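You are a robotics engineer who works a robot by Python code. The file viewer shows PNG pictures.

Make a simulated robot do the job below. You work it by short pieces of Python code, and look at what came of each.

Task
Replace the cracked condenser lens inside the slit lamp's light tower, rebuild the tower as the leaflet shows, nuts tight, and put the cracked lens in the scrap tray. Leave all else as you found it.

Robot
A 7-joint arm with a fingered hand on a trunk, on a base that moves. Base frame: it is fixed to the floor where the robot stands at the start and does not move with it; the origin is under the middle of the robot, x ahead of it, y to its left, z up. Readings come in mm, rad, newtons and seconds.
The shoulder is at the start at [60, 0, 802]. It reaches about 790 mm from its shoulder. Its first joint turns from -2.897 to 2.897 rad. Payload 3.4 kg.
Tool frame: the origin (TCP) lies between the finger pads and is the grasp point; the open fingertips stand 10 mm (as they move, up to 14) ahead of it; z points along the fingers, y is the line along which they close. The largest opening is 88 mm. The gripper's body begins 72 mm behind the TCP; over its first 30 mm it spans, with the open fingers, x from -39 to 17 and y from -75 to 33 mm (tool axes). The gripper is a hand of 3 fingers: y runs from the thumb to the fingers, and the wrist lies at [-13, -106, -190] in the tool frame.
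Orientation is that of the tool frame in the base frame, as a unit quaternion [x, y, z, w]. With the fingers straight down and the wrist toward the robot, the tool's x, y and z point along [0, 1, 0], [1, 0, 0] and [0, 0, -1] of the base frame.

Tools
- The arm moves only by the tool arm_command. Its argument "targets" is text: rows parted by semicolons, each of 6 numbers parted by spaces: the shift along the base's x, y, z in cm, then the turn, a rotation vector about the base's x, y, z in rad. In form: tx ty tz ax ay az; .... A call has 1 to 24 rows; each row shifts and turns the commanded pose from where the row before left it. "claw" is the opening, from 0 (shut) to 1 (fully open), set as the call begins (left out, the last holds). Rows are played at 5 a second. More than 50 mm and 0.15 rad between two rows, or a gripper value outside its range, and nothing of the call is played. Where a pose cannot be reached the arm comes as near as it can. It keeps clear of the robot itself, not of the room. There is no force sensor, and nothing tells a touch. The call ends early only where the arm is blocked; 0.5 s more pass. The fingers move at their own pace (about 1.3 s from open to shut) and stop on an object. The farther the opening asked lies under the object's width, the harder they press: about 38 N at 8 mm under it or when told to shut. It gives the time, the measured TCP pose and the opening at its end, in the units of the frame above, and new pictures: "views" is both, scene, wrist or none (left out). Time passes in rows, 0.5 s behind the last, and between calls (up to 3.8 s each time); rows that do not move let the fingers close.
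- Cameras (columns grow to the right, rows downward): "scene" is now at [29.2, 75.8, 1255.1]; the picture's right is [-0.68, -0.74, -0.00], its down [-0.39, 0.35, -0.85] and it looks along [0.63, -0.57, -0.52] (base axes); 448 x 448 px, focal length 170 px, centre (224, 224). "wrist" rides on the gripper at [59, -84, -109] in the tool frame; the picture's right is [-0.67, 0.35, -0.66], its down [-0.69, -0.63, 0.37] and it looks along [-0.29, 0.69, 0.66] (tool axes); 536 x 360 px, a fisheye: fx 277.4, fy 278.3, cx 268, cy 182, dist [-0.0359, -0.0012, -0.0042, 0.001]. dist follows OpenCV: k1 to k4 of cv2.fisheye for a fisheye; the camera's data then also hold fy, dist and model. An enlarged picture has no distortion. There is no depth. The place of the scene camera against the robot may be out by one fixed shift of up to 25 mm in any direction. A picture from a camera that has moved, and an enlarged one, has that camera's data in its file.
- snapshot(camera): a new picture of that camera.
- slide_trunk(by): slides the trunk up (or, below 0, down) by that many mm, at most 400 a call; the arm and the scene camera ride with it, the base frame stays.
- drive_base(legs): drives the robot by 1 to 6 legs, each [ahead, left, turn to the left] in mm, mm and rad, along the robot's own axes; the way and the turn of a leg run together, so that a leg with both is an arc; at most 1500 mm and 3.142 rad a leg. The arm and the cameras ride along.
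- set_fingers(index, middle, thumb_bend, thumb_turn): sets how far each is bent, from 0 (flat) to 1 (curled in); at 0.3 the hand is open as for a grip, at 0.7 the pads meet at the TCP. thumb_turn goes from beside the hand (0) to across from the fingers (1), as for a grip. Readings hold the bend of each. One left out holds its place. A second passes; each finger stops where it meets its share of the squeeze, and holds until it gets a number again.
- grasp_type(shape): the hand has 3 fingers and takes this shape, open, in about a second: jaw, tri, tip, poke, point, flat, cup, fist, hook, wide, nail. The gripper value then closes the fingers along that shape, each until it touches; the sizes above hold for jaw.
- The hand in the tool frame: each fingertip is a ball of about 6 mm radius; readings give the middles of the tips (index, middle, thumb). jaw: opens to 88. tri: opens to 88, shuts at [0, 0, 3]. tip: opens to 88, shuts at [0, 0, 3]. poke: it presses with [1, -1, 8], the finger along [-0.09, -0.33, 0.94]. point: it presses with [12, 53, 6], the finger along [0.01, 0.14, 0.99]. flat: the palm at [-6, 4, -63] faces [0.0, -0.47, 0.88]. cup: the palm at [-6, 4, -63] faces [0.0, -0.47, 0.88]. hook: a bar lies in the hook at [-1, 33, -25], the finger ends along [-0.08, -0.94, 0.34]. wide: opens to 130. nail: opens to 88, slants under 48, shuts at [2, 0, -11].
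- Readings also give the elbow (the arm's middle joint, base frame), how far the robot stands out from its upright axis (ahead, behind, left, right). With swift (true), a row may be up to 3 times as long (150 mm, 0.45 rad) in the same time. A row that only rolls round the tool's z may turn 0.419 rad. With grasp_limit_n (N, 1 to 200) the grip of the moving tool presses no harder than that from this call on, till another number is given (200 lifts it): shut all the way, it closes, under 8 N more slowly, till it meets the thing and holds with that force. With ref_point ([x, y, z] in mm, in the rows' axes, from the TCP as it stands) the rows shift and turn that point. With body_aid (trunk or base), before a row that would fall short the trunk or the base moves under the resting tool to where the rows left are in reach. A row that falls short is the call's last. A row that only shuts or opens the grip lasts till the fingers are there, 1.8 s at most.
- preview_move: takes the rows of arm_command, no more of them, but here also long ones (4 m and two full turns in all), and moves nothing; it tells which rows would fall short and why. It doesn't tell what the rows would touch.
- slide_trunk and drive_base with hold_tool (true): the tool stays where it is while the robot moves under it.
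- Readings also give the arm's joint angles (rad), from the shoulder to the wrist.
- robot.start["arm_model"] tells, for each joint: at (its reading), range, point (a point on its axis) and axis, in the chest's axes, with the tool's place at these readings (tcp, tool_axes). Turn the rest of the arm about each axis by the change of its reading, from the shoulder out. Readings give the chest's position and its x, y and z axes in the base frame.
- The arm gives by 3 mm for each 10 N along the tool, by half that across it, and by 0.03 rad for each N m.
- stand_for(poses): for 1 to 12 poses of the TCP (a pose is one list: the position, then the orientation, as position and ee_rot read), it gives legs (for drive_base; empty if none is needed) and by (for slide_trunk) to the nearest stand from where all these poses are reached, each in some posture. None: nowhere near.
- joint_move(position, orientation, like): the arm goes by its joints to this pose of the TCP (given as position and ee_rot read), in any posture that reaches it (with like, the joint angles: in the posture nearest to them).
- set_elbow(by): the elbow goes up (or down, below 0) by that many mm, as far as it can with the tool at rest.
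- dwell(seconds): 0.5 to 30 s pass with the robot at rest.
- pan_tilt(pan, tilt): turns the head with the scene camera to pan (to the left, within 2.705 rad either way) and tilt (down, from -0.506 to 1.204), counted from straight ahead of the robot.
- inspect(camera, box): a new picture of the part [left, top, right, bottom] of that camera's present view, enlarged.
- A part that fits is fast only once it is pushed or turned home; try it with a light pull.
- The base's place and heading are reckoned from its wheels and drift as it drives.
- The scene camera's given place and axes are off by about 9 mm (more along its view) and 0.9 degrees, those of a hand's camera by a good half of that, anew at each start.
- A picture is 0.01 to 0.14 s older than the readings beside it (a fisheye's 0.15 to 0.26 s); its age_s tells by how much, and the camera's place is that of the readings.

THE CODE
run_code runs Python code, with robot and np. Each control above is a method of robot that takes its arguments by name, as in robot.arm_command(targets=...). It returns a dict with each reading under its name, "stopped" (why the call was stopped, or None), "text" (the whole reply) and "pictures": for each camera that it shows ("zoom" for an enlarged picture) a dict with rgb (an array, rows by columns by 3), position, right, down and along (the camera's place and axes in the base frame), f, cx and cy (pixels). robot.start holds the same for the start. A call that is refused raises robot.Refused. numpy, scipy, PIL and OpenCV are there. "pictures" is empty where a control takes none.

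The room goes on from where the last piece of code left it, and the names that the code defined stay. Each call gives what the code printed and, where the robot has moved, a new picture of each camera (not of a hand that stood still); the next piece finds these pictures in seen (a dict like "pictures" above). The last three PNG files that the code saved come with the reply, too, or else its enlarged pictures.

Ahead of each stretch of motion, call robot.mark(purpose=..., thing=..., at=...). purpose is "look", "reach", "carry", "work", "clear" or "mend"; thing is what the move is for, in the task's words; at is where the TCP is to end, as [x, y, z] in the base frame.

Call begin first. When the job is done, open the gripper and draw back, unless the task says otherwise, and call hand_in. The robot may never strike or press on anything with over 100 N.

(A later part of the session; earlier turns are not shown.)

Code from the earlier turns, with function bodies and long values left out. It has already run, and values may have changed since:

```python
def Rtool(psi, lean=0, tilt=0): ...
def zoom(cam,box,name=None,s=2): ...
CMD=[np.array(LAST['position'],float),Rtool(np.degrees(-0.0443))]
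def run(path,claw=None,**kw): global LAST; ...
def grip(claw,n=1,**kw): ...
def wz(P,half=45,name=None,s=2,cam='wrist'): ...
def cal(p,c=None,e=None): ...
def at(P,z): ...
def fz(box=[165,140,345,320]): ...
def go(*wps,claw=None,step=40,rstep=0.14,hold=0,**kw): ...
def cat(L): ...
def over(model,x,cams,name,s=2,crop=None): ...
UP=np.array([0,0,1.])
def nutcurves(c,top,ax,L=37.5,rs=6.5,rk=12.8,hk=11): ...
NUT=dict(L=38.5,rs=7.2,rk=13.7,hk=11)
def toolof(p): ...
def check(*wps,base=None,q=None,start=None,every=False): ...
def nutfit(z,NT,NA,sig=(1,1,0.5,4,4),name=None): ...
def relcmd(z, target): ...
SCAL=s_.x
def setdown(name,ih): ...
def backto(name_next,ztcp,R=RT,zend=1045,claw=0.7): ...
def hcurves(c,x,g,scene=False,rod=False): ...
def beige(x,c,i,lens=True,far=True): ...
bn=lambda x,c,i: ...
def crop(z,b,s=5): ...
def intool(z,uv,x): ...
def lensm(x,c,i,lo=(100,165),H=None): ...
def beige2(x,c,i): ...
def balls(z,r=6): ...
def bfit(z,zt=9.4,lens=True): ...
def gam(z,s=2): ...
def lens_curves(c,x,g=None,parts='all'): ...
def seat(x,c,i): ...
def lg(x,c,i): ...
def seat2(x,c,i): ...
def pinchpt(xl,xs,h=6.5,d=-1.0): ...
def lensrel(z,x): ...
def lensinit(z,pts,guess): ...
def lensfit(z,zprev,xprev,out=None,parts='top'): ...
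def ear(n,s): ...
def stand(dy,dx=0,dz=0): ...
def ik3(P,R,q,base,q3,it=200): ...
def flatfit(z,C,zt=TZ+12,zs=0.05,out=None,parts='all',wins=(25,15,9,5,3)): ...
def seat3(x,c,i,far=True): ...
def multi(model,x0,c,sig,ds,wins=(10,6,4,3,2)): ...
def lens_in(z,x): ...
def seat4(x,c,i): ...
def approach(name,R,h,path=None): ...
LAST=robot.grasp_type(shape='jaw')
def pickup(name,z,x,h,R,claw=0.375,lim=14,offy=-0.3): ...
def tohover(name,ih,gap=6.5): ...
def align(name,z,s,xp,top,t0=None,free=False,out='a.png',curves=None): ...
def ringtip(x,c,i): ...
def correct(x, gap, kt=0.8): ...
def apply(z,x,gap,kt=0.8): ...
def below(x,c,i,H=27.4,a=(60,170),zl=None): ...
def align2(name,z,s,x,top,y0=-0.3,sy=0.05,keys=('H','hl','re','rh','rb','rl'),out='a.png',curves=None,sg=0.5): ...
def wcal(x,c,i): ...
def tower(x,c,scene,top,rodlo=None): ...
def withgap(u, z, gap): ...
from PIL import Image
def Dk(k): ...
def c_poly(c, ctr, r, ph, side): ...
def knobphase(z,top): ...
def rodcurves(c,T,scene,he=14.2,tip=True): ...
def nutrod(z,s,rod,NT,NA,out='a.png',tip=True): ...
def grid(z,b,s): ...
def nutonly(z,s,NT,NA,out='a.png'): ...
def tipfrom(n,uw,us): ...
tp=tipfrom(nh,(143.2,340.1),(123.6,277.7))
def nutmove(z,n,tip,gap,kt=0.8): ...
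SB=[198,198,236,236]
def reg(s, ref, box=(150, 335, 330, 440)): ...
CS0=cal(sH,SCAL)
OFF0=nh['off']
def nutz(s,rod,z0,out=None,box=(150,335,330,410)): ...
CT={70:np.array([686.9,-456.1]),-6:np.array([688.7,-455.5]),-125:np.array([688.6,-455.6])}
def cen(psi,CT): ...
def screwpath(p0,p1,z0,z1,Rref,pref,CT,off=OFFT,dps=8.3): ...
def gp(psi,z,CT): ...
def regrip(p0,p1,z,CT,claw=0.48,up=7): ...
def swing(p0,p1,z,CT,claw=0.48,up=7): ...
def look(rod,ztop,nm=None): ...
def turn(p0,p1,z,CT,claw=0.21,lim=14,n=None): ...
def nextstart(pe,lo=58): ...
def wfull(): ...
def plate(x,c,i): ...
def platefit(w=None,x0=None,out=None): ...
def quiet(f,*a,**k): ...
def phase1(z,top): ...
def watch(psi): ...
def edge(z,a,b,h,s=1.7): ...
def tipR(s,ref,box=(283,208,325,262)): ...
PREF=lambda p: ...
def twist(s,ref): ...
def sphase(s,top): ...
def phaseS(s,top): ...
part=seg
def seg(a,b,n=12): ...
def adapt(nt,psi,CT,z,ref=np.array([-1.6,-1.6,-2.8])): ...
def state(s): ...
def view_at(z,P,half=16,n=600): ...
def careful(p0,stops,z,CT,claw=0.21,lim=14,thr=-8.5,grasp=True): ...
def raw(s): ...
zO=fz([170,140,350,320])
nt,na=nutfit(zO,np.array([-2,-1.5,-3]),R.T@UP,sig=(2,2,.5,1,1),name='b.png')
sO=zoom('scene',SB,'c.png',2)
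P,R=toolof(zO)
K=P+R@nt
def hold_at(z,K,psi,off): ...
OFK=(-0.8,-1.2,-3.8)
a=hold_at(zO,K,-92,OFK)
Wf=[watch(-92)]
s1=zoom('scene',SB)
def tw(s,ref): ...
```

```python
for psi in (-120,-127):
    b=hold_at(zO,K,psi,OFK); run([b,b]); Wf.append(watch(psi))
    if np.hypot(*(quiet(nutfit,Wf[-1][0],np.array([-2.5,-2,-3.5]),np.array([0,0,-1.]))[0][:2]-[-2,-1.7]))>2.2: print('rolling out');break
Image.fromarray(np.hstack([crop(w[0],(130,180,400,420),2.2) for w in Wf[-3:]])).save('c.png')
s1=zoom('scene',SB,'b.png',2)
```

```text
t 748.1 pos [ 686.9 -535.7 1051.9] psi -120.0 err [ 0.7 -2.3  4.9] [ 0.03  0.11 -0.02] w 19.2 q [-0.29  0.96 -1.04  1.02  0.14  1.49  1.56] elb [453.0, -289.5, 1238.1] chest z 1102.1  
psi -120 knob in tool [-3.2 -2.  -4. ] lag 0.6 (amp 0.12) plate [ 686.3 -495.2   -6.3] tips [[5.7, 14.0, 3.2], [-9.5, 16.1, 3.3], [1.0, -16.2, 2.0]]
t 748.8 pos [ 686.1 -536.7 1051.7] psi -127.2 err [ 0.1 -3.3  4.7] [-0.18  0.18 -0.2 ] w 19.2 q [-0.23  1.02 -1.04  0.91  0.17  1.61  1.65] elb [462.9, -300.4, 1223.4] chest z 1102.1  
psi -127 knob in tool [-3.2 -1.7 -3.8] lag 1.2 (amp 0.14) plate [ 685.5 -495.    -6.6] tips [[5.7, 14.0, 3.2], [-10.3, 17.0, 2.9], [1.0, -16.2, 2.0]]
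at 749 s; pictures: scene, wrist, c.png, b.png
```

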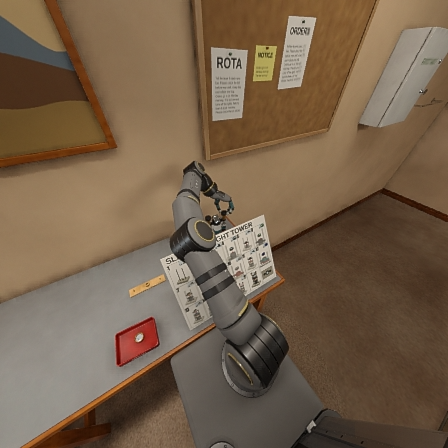

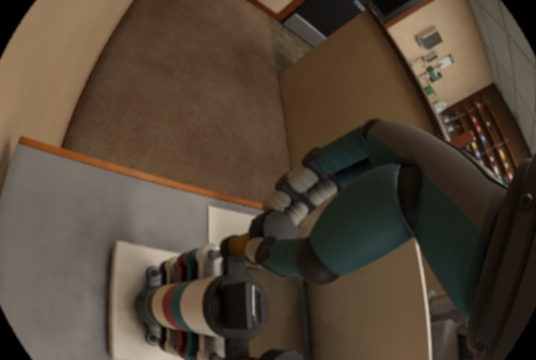

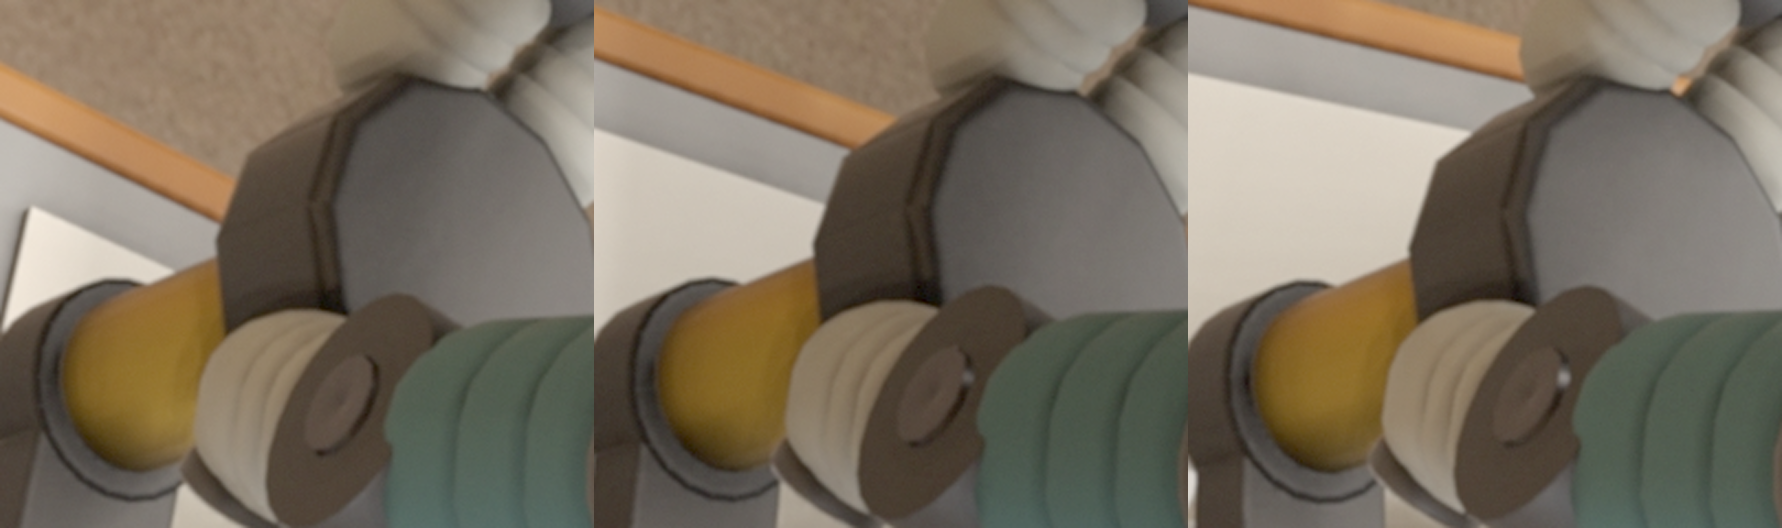

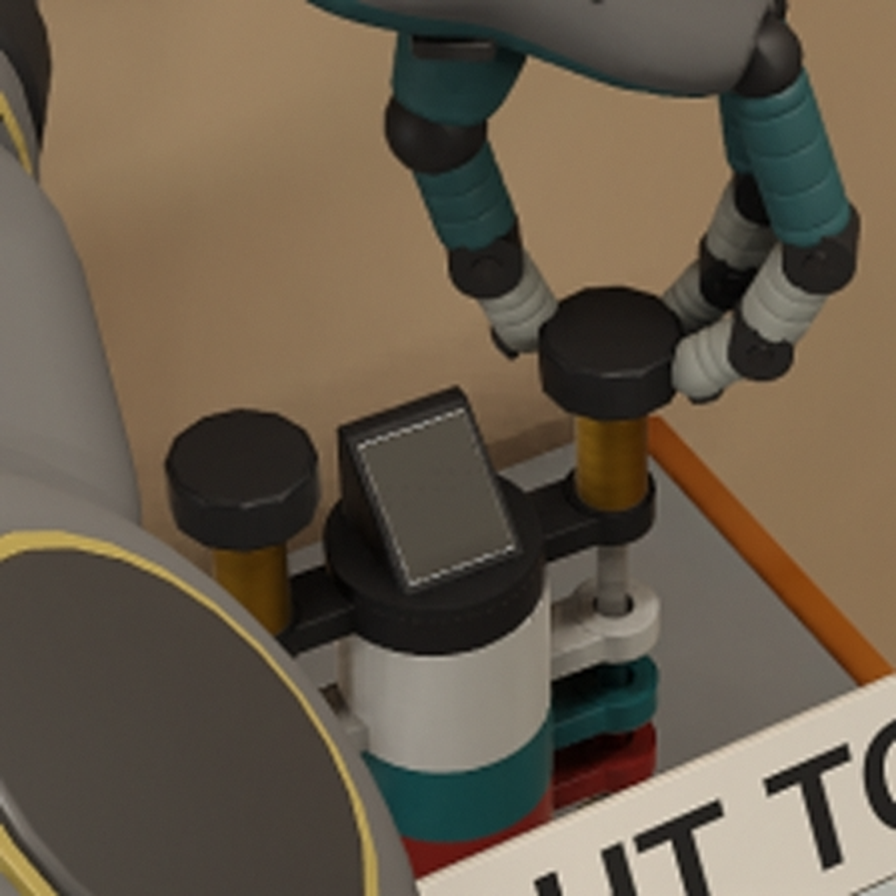

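```python
fl=phaseS(sO,tp+[0,0,24.5]+OFF0+(cal(sO,SCAL)['position']-CS0['position'])*0); print('left flats',fl)
robot.mark(purpose='clear',thing='right nut',at=[686,-535,1078])
grip(0.5,n=3)
CMD[0]=CMD[0]+[0.5,-0.5,4.7]
ps=58+(fl[0]-58)%30; print(ps)
KL=np.array([686.9,-456.8,1056.5]); Rr=Rtool(ps); G=KL-Rr@np.array([-1.5,-1.0,-3.2])
robot.mark(purpose='reach',thing='left nut',at=[float(v) for v in G.round(1)])
U1=at(CMD[0],1080); U2=at(G,1080)
path=[(at(CMD[0],1060),Rtool(-127)),(at(CMD[0],1072),Rtool(-125)),(U1,Rtool(-119))]
n=int(np.ceil((ps-8+119)/8.4))
path+=[(U1+(U2-U1)*(k/n)**1*1,Rtool(-119+(ps-8+119)*k/n)) for k in range(1,n+1)]
path+=[(at(G,1073),Rtool(ps-1)),(at(G,1066),Rr),(at(G,1066),Rr)]
check(*path[::3]); run(path)
zL=fz([170,140,350,320]); P,R=toolof(zL); nt,na=nutfit(zL,R.T@(KL-P),R.T@UP,sig=(2,2,.7,1,1),name='b.png'); print((knobphase(zL,P+R@nt)+15)%30, P+R@nt)
sL=zoom('scene',SB,'c.png',2); tw(sL,sO)
```

```text
left flats (np.float64(15.7), np.float64(0.2))
t 750.6 pos [ 686.8 -534.  1052.9] psi -127.4 err [ 0.8 -0.6  5.9] [-0.11  0.04 -0.45] w 44.2 q [-0.22  1.02 -1.03  0.9   0.18  1.62  1.66] elb [462.1, -300.3, 1224.2] chest z 1100.7  
75.7
{'upper': 122, 'fore': 104, 'wrist': 98, 'cam': 90, 'palm': 105, 'fing': 76, '-err': 0, 'q6': 56, 'q4': 88} end q [ 0.36  0.71 -0.2   1.05  0.74  1.62 -1.94] elbow [ 408. -395. 1277.]
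t 754.8 pos [ 685.5 -491.8 1080.6] psi -21.9 err [-0.6  1.2  0.6] [-0.19 -0.13 -0.33] w 44.2 q [-0.16  0.22 -0.59  1.76  0.27  0.56 -0.22] elb [317.0, -319.5, 1348.7] chest z 1100.7  
t 758.0 pos [ 686.9 -454.5 1065. ] psi 75.6 err [ 1.2  1.  -1. ] [-0.26 -0.2  -0.06] w 44.2 q [ 0.36  0.71 -0.2   1.05  0.74  1.61 -1.94] elb [409.8, -393.1, 1275.5] chest z 1101.2  
score 17.9 top [-0.36 -4.13  9.76] axis [-0.025  0.006 -1.   ] bottom [ 0.6  -4.35 48.25]
vertex azimuth 2.8 amp 0.17
vertex azimuth 24.9 amp 0.04
16.55029151257807 [ 686.73820374 -458.90288126 1055.71539666]
Traceback (most recent call last):
  File "code249", line 15, in <module>
    sL=zoom('scene',SB,'c.png',2); tw(sL,sO)
                                   ~~^^^^^^^
  File "code247", line 3, in tw
    l=reg(s,ref,(108,345,160,405))[0];r=reg(s,ref,(283,285,330,345))[0];t=reg(s,ref,(335,205,400,280))[0];print('left ears',l.round(2),'right ears',r.round(2),'table',t.round(2),'twist deg %.2f'%(((r-l)@np.array([1.25,1.35])/(1.25**2+1.35**2))/76.6*-57.3))
                                        ~~~^^^^^^^^^^^^^^^^^^^^^^^^^
  File "code202", line 6, in reg
    W=np.eye(2,3,dtype=np.float32);cc,W=cv2.findTransformECC(a,b,W,cv2.MOTION_TRANSLATION,(3,100,1e-6),m,1);return W[:,2],cc
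                                        ~~~~~~~~~~~~~~~~~~~~^^^^^^^^^^^^^^^^^^^^^^^^^^^^^^^^^^^^^^^^^^^^^^^
cv2.error: OpenCV(4.12.0) /io/opencv/modules/video/src/ecc.cpp:589: error: (-7:Iterations do not converge) The algorithm stopped before its convergence. The correlation is going to be minimized. Images may be uncorrelated or non-overlapped in function 'findTransformECC'
at 758 s; pictures: scene, wrist, b.png, c.png
```

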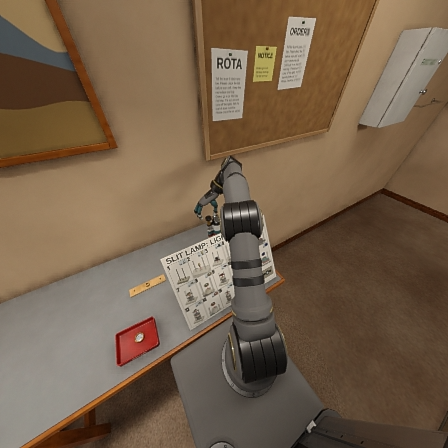

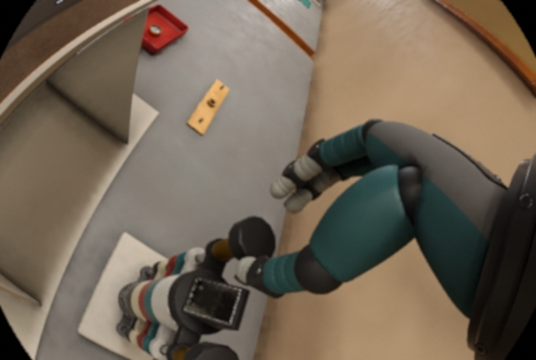

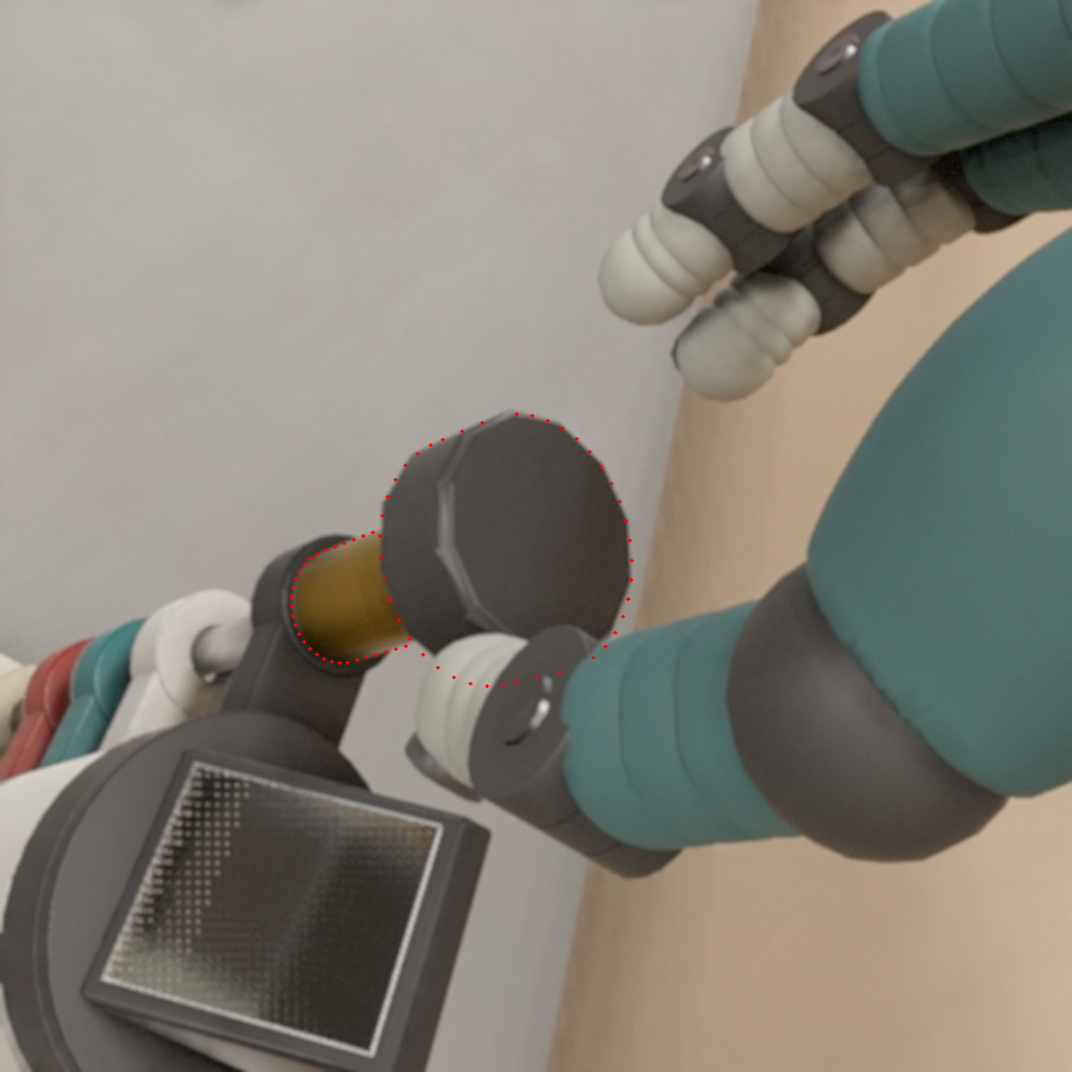

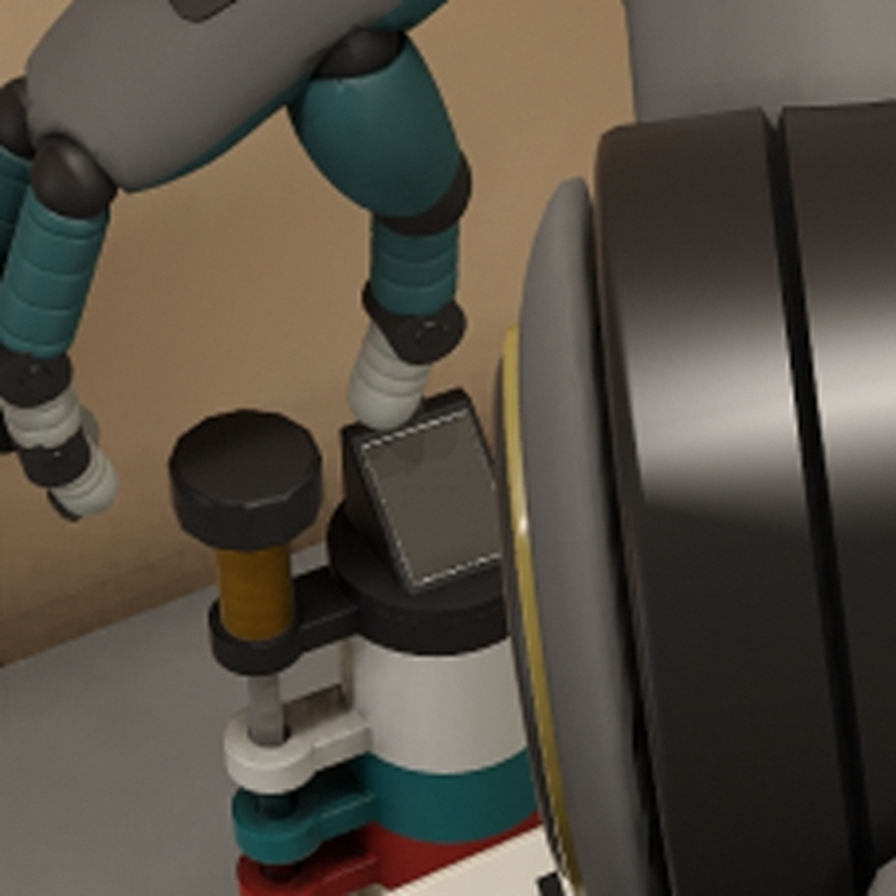

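```python
P,R=toolof(zL); KLs=P+R@nt
a=hold_at(zL,KLs,76,(-1.3,-1.6,-3.4))
CT2={k:v.copy() for k,v in CT.items()}; CT2[70]=np.array([686.5,-457.2])
d=a[0]-gp(76,a[0][2],CT2)[0]; print(d)
for k in CT2: CT2[k]=CT2[k]+d[:2]
ZL=a[0][2]; PIV=np.array([687.,-458]); PX=platefit()
robot.mark(purpose='work',thing='left nut: tighten',at=[float(v) for v in a[0].round(1)])
go((at(a[0],1060),a[1]),a,hold=1)
def snug(p0,stops,z,CT,grasp=True,thr=3.5):
    if grasp: run([gp(p0,z,CT)]*4,0.17,grasp_limit_n=22)
    W=[watch(p0)]; ps=p0
    for pe in stops:
        if abs(pe-ps)>9: z=part(ps,pe,z,CT)
        else: run([gp(pe,z,CT)]*2)
        ps=pe; W.append(watch(pe))
        k=quiet(nutfit,W[-1][0],np.array([-2,-2,-3.5]),np.array([0,0,-1.]))[0]
        if W[-1][2][2]<PX[2]-thr: print('PLATE TURNED');break
        if np.hypot(*(k[:2]-[-1.9,-1.7]))>2.2: print('rolling out',k);break
    ims=[crop(w[0],(130,180,400,420),1.6) for w in W];ims+=[ims[0]*0]*(-len(ims)%4)
    Image.fromarray(np.vstack([np.hstack(ims[k:k+4]) for k in range(0,len(ims),4)])).save('c.png')
    return z,ps,W
ZL,ps,Wl=snug(76,(51,26,6,-14),ZL,CT2)
```

```text
[-0.81467946 -1.11356297  0.        ]
plate [ 686.8 -495.1   -5.2   49.5   73. ] score 13.8
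t 758.9 pos [ 685.1 -456.6 1053.3] psi 75.5 err [0.9 1.1 0.4] [-0.26 -0.2  -0.48] w 44.2 q [ 0.36  0.72 -0.2   1.08  0.74  1.58 -1.96] elb [406.7, -396.1, 1276.2] chest z 1101.2  
t 760.9 pos [ 684.7 -456.2 1053.2] psi 75.6 err [0.5 1.5 0.3] [-0.14 -0.21 -0.36] w 19.6 q [ 0.36  0.72 -0.2   1.09  0.74  1.58 -1.96] elb [406.7, -396.1, 1276.2] chest z 1101.2  
psi 76 knob in tool [-2.  -2.  -4.2] lag -1.8 (amp 0.15) plate [ 686.  -495.8   -5.8] tips [[5.6, 13.9, 2.9], [-9.3, 16.9, 2.3], [0.2, -17.1, 1.8]]
t 762.3 pos [ 683.7 -455.4 1051.6] psi 50.8 err [-1.1  1.3 -1.2] [-0.04 -0.11 -0.15] w 19.2 q [ 0.31  0.52 -0.25  1.4   0.81  1.26 -1.72] elb [377.3, -379.3, 1310.3] chest z 1101.2  
psi 51 knob in tool [-2.6 -1.  -3.8] lag 8.6 (amp 0.15) plate [ 686.1 -496.1   -6.6] tips [[5.7, 14.2, 3.2], [-9.6, 17.8, 4.2], [-2.1, -16.4, 2.4]]
t 763.6 pos [ 685.8 -454.  1052.7] psi 26.1 err [-0.   1.9 -0. ] [ 0.1  -0.06  0.15] w 19.2 q [ 0.21  0.36 -0.3   1.64  0.82  0.93 -1.41] elb [347.0, -351.7, 1331.3] chest z 1103.1  
psi 26 knob in tool [-2.5 -1.6 -3.9] lag 0.5 (amp 0.13) plate [ 684.9 -497.8   -8.2] tips [[4.3, 14.4, 2.7], [-9.7, 17.4, 3.2], [0.8, -16.4, 2.3]]
t 764.8 pos [ 688.  -453.3 1052.8] psi 6.1 err [1.3 2.2 0.1] [ 0.02 -0.32  0.08] w 19.2 q [ 0.08  0.25 -0.36  1.78  0.71  0.66 -1.02] elb [325.3, -337.2, 1345.6] chest z 1103.1  
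psi 6 knob in tool [-3.  -1.5 -3.9] lag 5.9 (amp 0.15) plate [ 687.  -496.6   -6.9] tips [[6.2, 14.4, 3.5], [-9.2, 16.8, 3.2], [-0.9, -16.6, 2.6]]
t 766.3 pos [ 690.1 -451.9 1053.1] psi -14.1 err [2.6 3.5 0.5] [ 0.05 -0.25 -0.06] w 19.2 q [-0.15  0.21 -0.5   1.85  0.37  0.48 -0.38] elb [314.7, -318.5, 1349.9] chest z 1103.1  
psi -14 knob in tool [-3.1 -1.1 -3.7] lag 5.5 (amp 0.10) plate [ 686.9 -498.8   -5.9] tips [[6.2, 13.1, 2.4], [-9.2, 16.8, 3.2], [1.7, -14.5, 2.1]]
at 766 s; pictures: scene, wrist, c.png
```

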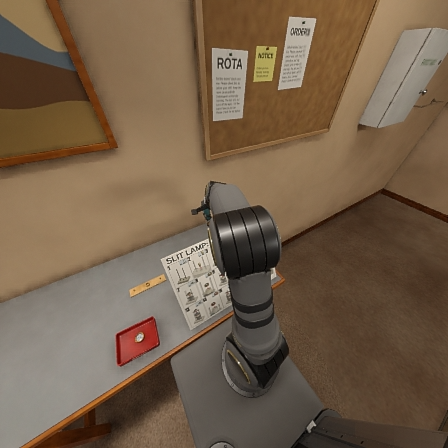

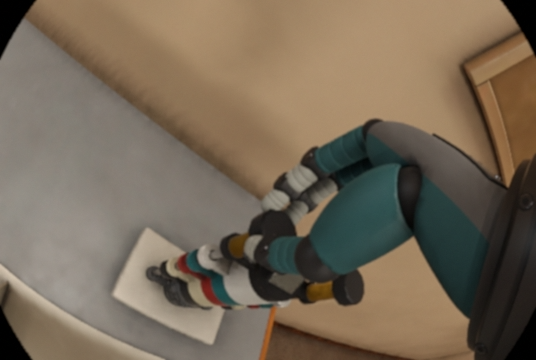

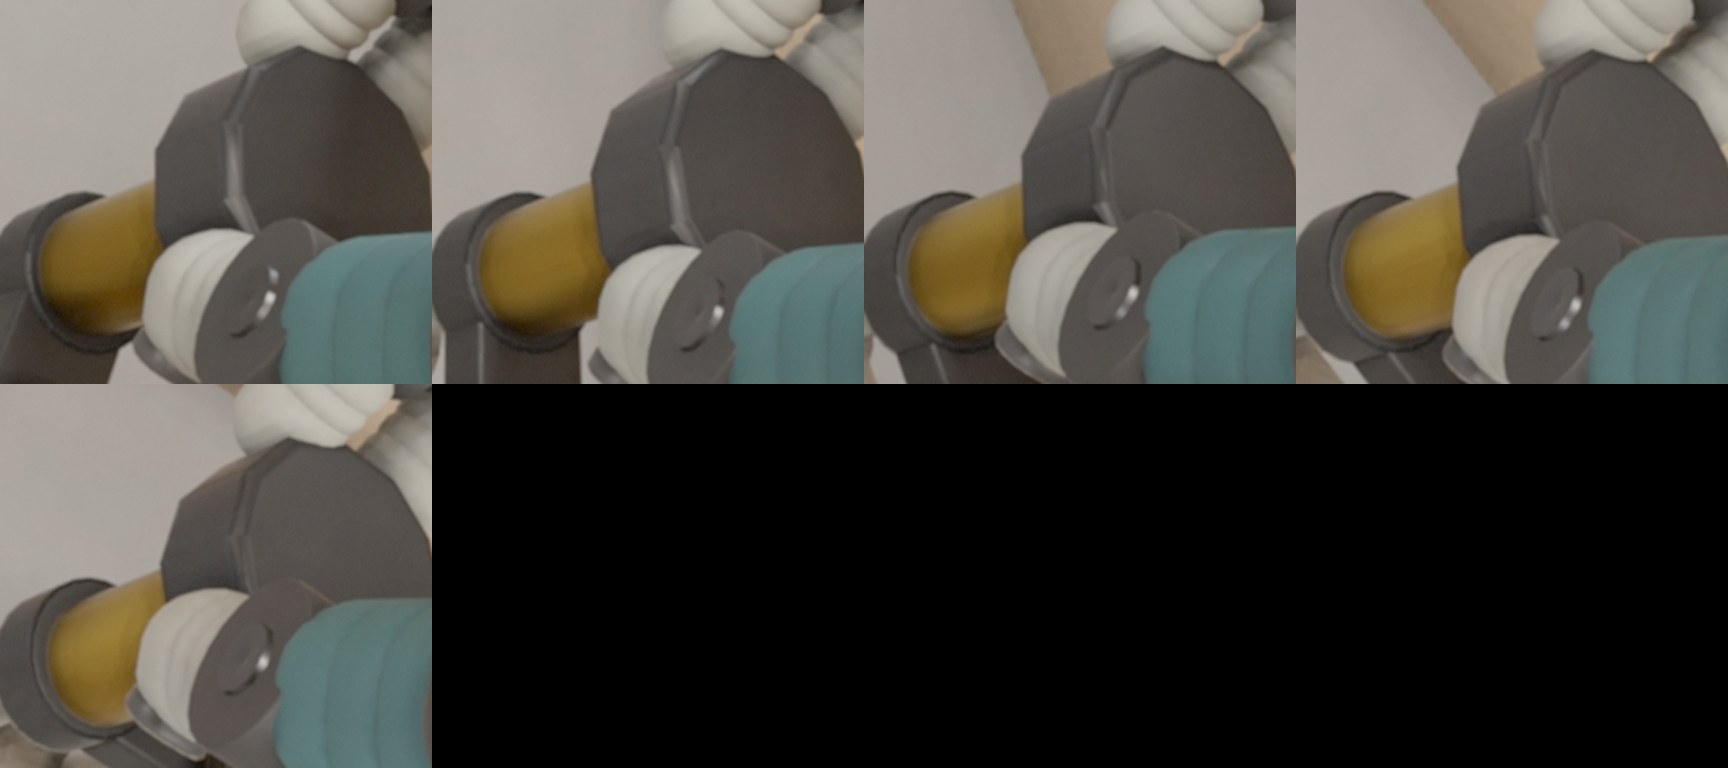

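```python
grip(0.48,n=3)
zO2=fz([170,140,350,320]); P,R=toolof(zO2); nt,na=nutfit(zO2,np.array([-2,-1.5,-3]),R.T@UP,sig=(2,2,.5,1,1),name='b.png'); platefit()
fl=(knobphase(zO2,P+R@nt)+15)%30; print(fl, phase1(zO2,P+R@nt)); K2_=P+R@nt
zz=zoom('wrist',[95,215,375,355],'a.png',2)
```

```text
t 768.1 pos [ 687.3 -454.9 1052.6] psi -14.3 err [-0.2  0.5 -0. ] [ 0.05 -0.25 -0.29] w 42.8 q [-0.15  0.21 -0.51  1.86  0.36  0.48 -0.38] elb [314.9, -320.4, 1351.1] chest z 1102.3  
score 19.4 top [-0.14 -0.12 -3.02] axis [-0.012  0.006 -1.   ] bottom [ 0.32 -0.34 35.48]
plate [ 685.7 -498.3   -5.9   49.9   73.3] score 16.7
vertex azimuth 11.1 amp 0.17
vertex azimuth 8.8 amp 0.13
25.112865934107987 (np.float64(26.894931057516125), np.float64(0.13642946010354828))
at 768 s; pictures: scene, wrist, b.png, a.png
```

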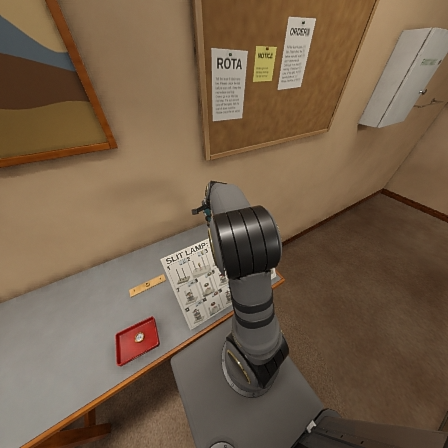

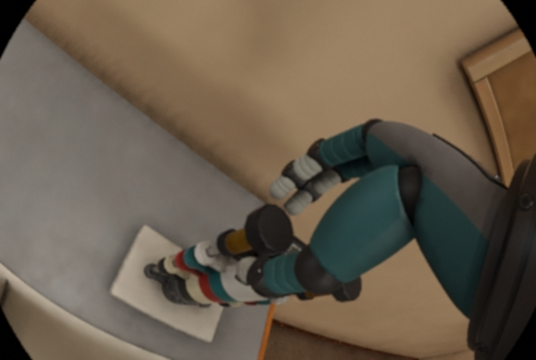

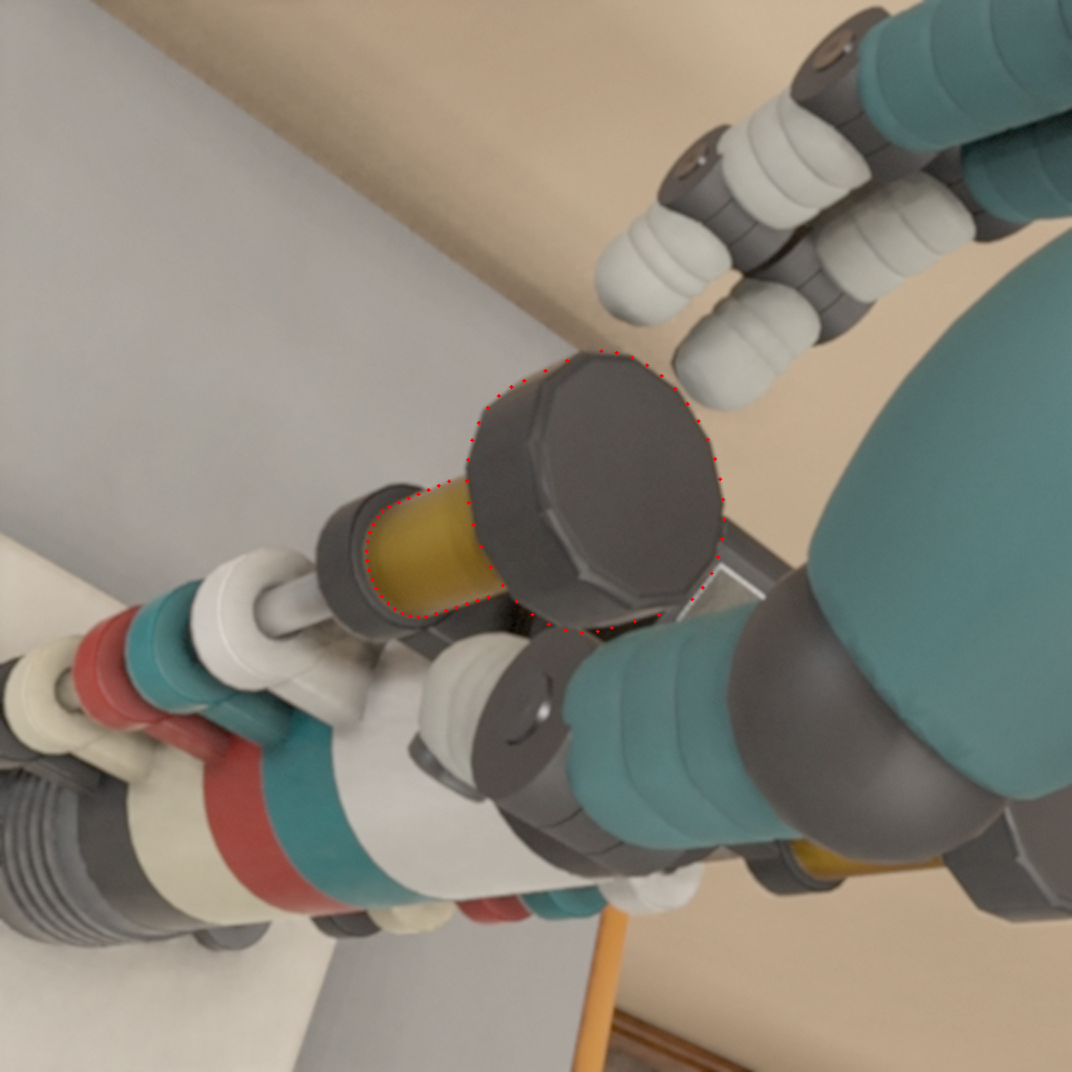

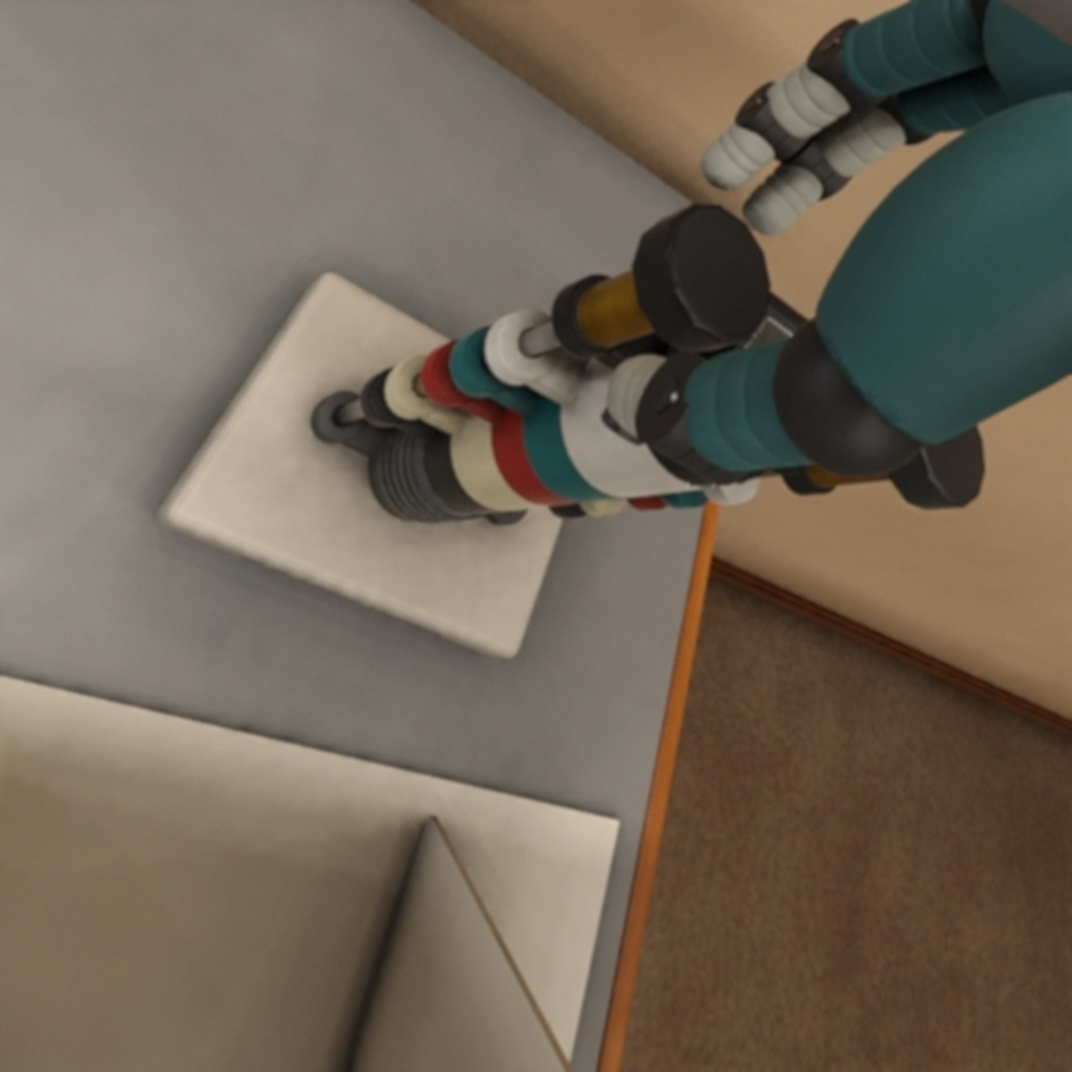

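```python
OFK=(-0.8,-1.2,-3.8)
a=hold_at(zO2,K2_,27,OFK); m=hold_at(zO2,K2_,6,OFK)
go((m[0]+[0,0,2],m[1]),a,hold=1)
def yawR(out=None):
    z=wz(np.array([680.5,-534,1040.]),55);c=cal(z);P,R=toolof(z)
    m=lambda x,c,i:cat(nutcurves(c,x[:3],UP,**NUT))
    x=quiet(multi,m,np.array([680.,-534,1056.]),c,[3,3,.3],[(a,b) for a in(-4,0,4) for b in(-3,0,3)])
    if out: over(m,x,[c],out,1.5)
    return x
zz=fz([170,140,350,320]); P,R=toolof(zz); nt,na=nutfit(zz,np.array([-1,-1.2,-3.5]),R.T@UP,sig=(2,2,.5,1,1)); KL3=P+R@nt
xr=yawR('b.png'); e=KL3-xr; print(xr.round(1),'rod line yaw',np.degrees(np.arctan2(-e[0],e[1])).round(2))
```

```text
t 770.2 pos [ 690.6 -454.3 1051.6] psi 26.7 err [ 2.5 -0.  -0.2] [-0.32 -0.08 -0.34] w 42.8 q [ 0.19  0.36 -0.32  1.63  0.82  0.93 -1.41] elb [348.8, -351.7, 1333.2] chest z 1101.8  
score 18.3 top [-1.29 -3.28 -3.61] axis [-0.023 -0.005 -1.   ] bottom [-0.4  -3.09 34.88]
[ 679.1 -530.3 1056.5] rod line yaw -6.49
at 770 s; pictures: scene, wrist, b.png
```

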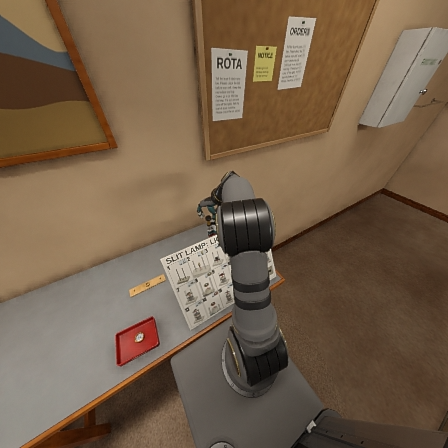

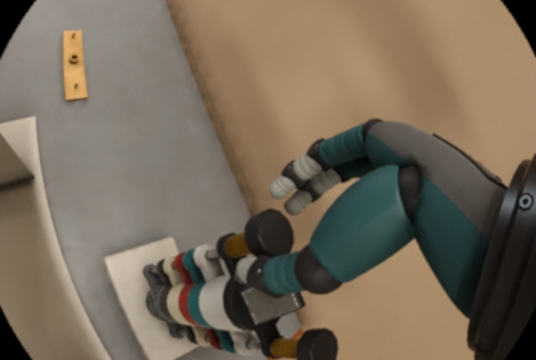

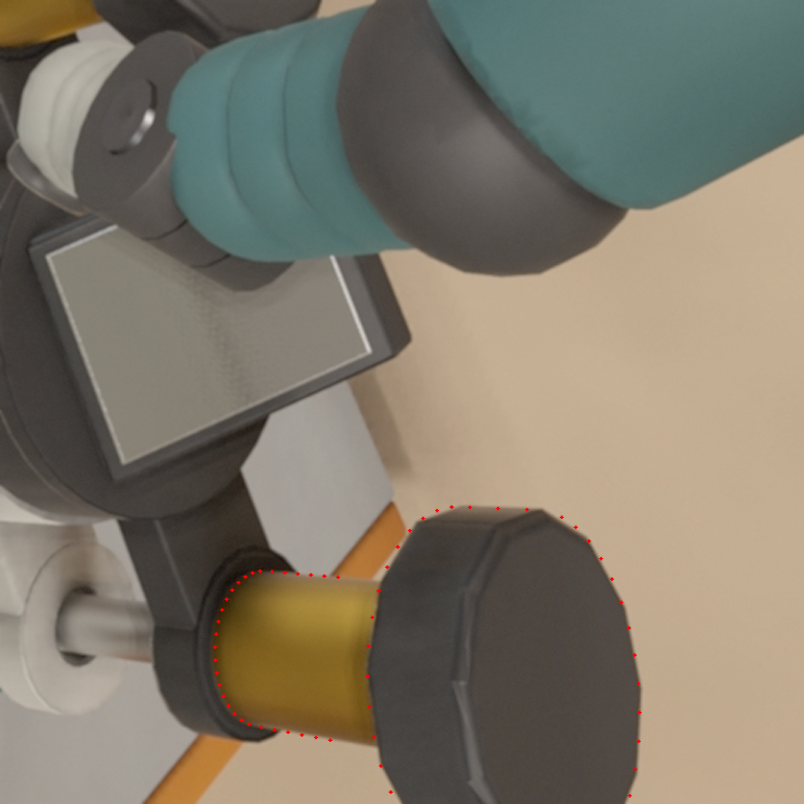

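```python
OFK=(-1.0,-1.6,-3.7)
def yawnow():
    z=fz([190,150,330,290]);P,R=toolof(z);nt,na=quiet(nutfit,z,np.array([-1.5,-1.7,-3.6]),R.T@UP,sig=(1.5,1.5,.3,1,1));Kl=P+R@nt
    fl,amp=phase1(z,Kl);xr=yawR();o=cal(z)['position'];xr=o+(xr-o)*(Kl[2]-o[2])/(xr[2]-o[2]);e=Kl-xr;y=np.degrees(np.arctan2(-e[0],e[1]))
    print('knob in tool',nt.round(1),'flats %.1f'%fl,'rod line yaw %.2f'%y,'len %.1f'%np.linalg.norm(e),LAST['fingertips']);return z,nt,y,fl
a=hold_at(zz,KL3,27,OFK); run([a]*4,0.17,grasp_limit_n=22); Wg=[yawnow()]
for psi in (20,13,6,-1,-8):
    b=hold_at(zz,KL3,psi,OFK); b=(b[0]+np.r_[cen(psi,CT2)-cen(27,CT2),0]*0.5,b[1]); run([b,b]); Wg.append(yawnow())
    if Wg[-1][2]<Wg[0][2]-1.8: print('tower follows');break
    if np.hypot(*(Wg[-1][1][:2]-[-1.9,-1.7]))>2.2: print('rolling out');break
ims=[crop(w[0],(130,180,400,420),2) for w in Wg];ims+=[ims[0]*0]*(-len(ims)%3)
Image.fromarray(np.vstack([np.hstack(ims[k:k+3]) for k in range(0,len(ims),3)])).save('c.png')
```

```text
t 771.4 pos [ 687.6 -454.8 1051.1] psi 26.8 err [ 0.9  0.5 -0.7] [-0.32 -0.08 -0.25] w 20.5 q [ 0.19  0.36 -0.32  1.64  0.82  0.94 -1.42] elb [350.2, -351.5, 1334.5] chest z 1101.8  
knob in tool [-1.8 -1.9 -3.8] flats 27.0 rod line yaw -5.92 len 75.0 [[4.9, 15.0, 2.9], [-9.6, 15.8, 2.4], [0.5, -17.2, 2.5]]
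t 772.4 pos [ 687.5 -454.3 1050.9] psi 20.0 err [ 0.6  1.  -0.9] [-0.16 -0.03 -0.05] w 20.1 q [ 0.15  0.32 -0.34  1.69  0.81  0.84 -1.31] elb [340.1, -346.5, 1336.7] chest z 1101.8  
knob in tool [-2.1 -1.6 -3.9] flats 26.4 rod line yaw -6.13 len 74.9 [[6.4, 14.6, 2.6], [-9.7, 16.9, 2.8], [-0.2, -16.7, 1.5]]
t 773.2 pos [ 687.8 -453.6 1051.4] psi 13.3 err [ 0.6  1.8 -0.4] [-0.09  0.07  0.32] w 19.7 q [ 0.11  0.29 -0.36  1.74  0.77  0.76 -1.18] elb [335.2, -338.9, 1342.7] chest z 1101.4  
knob in tool [-3.  -1.5 -3.8] flats 23.8 rod line yaw -7.35 len 74.8 [[4.8, 13.6, 2.6], [-9.7, 16.9, 2.8], [-2.4, -17.4, 1.5]]
t 773.8 pos [ 689.1 -454.  1052. ] psi 6.2 err [1.7 1.5 0.2] [0.16 0.01 0.16] w 19.9 q [ 0.06  0.26 -0.39  1.78  0.72  0.67 -1.02] elb [328.0, -336.9, 1344.0] chest z 1101.5  
knob in tool [-2.8 -1.5 -3.8] flats 16.3 rod line yaw -7.78 len 74.6 [[4.8, 13.6, 2.6], [-9.7, 16.9, 2.8], [-0.5, -16.1, 1.8]]
tower follows
at 774 s; pictures: scene, wrist, c.png
```

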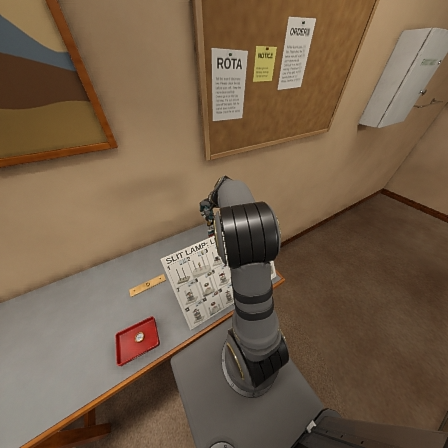

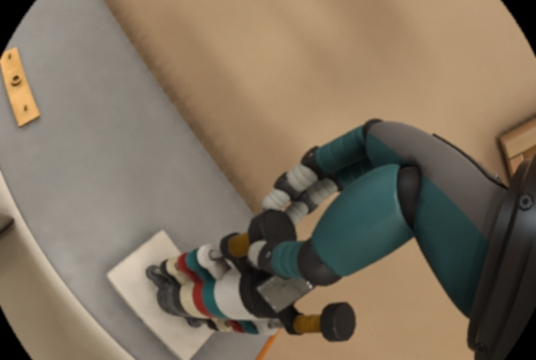

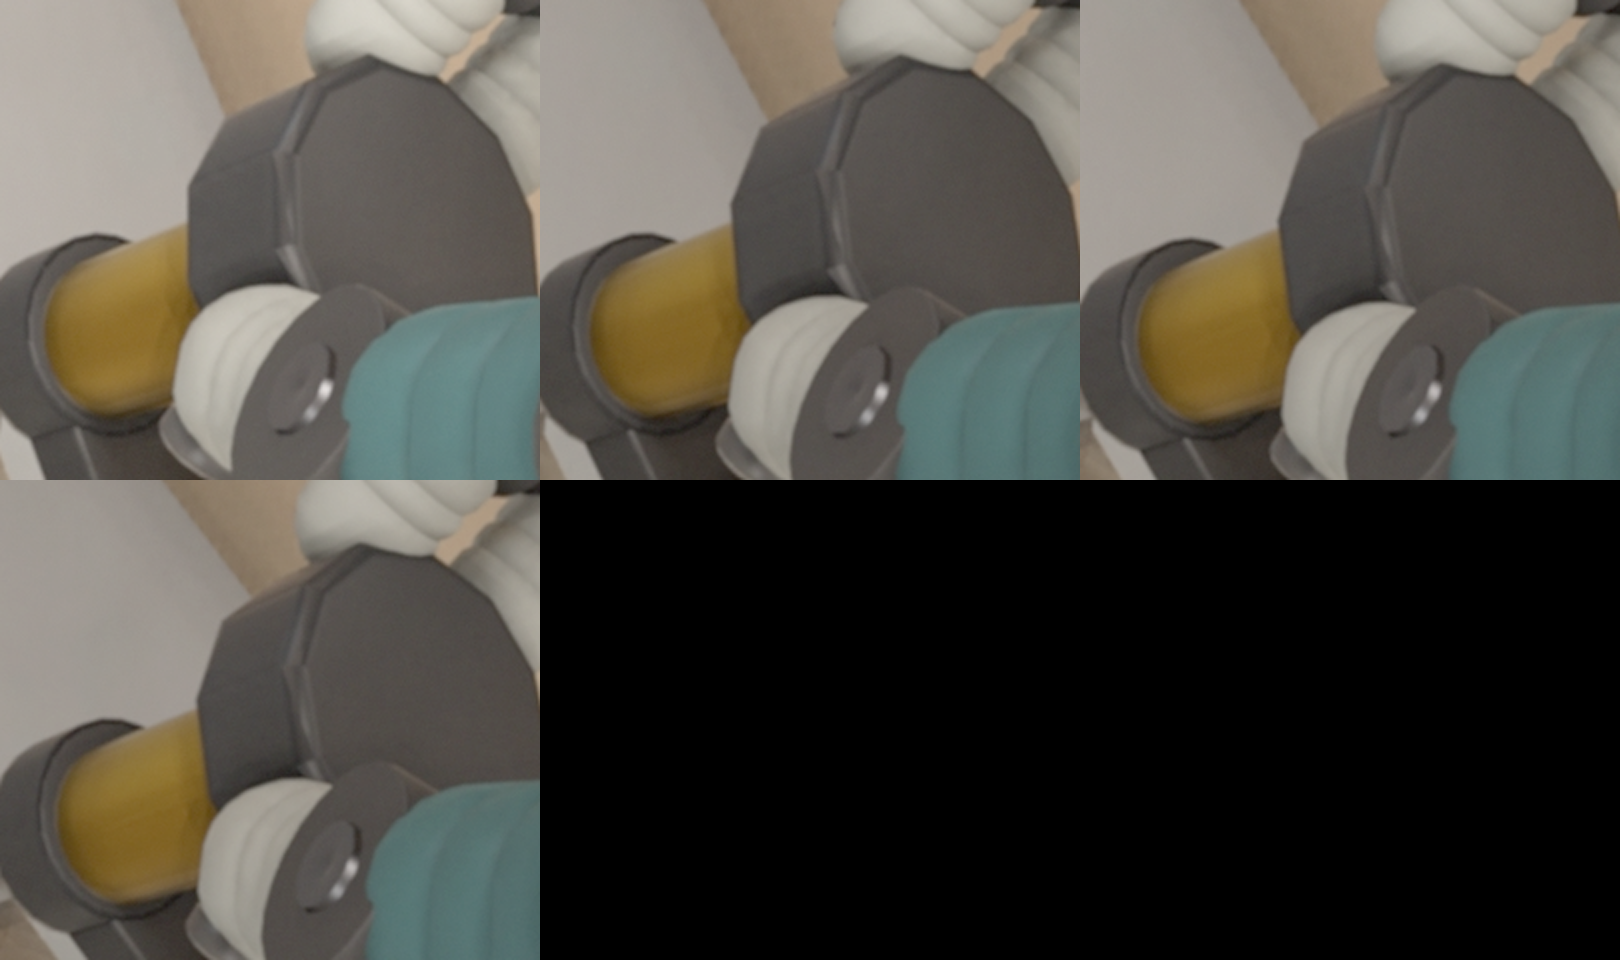

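```python
for psi in (-1,-8,-15,-22):
    b=hold_at(zz,KL3,psi,OFK); b=(b[0]+np.r_[cen(psi,CT2)-cen(27,CT2),0]*0.5,b[1]); run([b,b]); Wg.append(yawnow())
    if Wg[-1][2]<Wg[-2][2]-2.5: print('tower follows');break
    if np.hypot(*(Wg[-1][1][:2]-[-1.9,-1.7]))>2.2: print('rolling out');break
ims=[crop(w[0],(130,180,400,420),2) for w in Wg[3:]];ims+=[ims[0]*0]*(-len(ims)%3)
Image.fromarray(np.vstack([np.hstack(ims[k:k+3]) for k in range(0,len(ims),3)])).save('c.png'); platefit()
```

```text
t 774.5 pos [ 688.8 -453.1 1051.5] psi -0.6 err [ 1.2  2.6 -0.3] [0.08 0.08 0.35] w 19.9 q [-0.    0.24 -0.42  1.81  0.64  0.6  -0.84] elb [322.8, -329.8, 1344.4] chest z 1101.5  
knob in tool [-2.6 -1.4 -3.8] flats 8.6 rod line yaw -7.75 len 74.5 [[4.8, 13.6, 2.6], [-9.7, 16.9, 2.8], [-0.5, -16.1, 1.8]]
t 775.4 pos [ 689.2 -453.3 1051.5] psi -7.9 err [ 1.5  2.5 -0.3] [ 0.14 -0.33  0.13] w 20.0 q [-0.09  0.22 -0.47  1.84  0.52  0.52 -0.62] elb [318.6, -325.3, 1347.7] chest z 1101.5  
knob in tool [-2.5 -1.  -3.8] flats 29.8 rod line yaw -6.34 len 74.9 [[6.3, 13.9, 3.2], [-8.5, 17.0, 3.8], [-0.4, -15.2, 1.9]]
t 776.2 pos [ 689.7 -452.9 1052.7] psi -14.6 err [1.9 3.1 0.9] [ 0.12 -0.34  0.37] w 20.2 q [-0.18  0.22 -0.54  1.85  0.37  0.48 -0.37] elb [316.6, -317.5, 1351.6] chest z 1101.5  
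knob in tool [-2.1 -1.2 -3.9] flats 22.9 rod line yaw -6.63 len 74.5 [[6.3, 13.9, 3.2], [-8.5, 17.0, 3.8], [-0.4, -15.2, 1.9]]
t 777.0 pos [ 690.1 -453.3 1052.7] psi -21.9 err [2.2 3.  0.9] [ 0.06 -0.09  0.08] w 20.2 q [-0.3   0.22 -0.63  1.86  0.2   0.46 -0.09] elb [313.9, -311.3, 1347.9] chest z 1100.7  
knob in tool [-1.9 -1.2 -3.9] flats 18.4 rod line yaw -6.07 len 75.4 [[6.3, 13.9, 3.2], [-8.5, 17.0, 3.8], [0.8, -16.4, 1.1]]
plate [ 685.  -497.8   -6.3   49.9   73.2] score 17.0
at 777 s; pictures: scene, wrist, c.png
```

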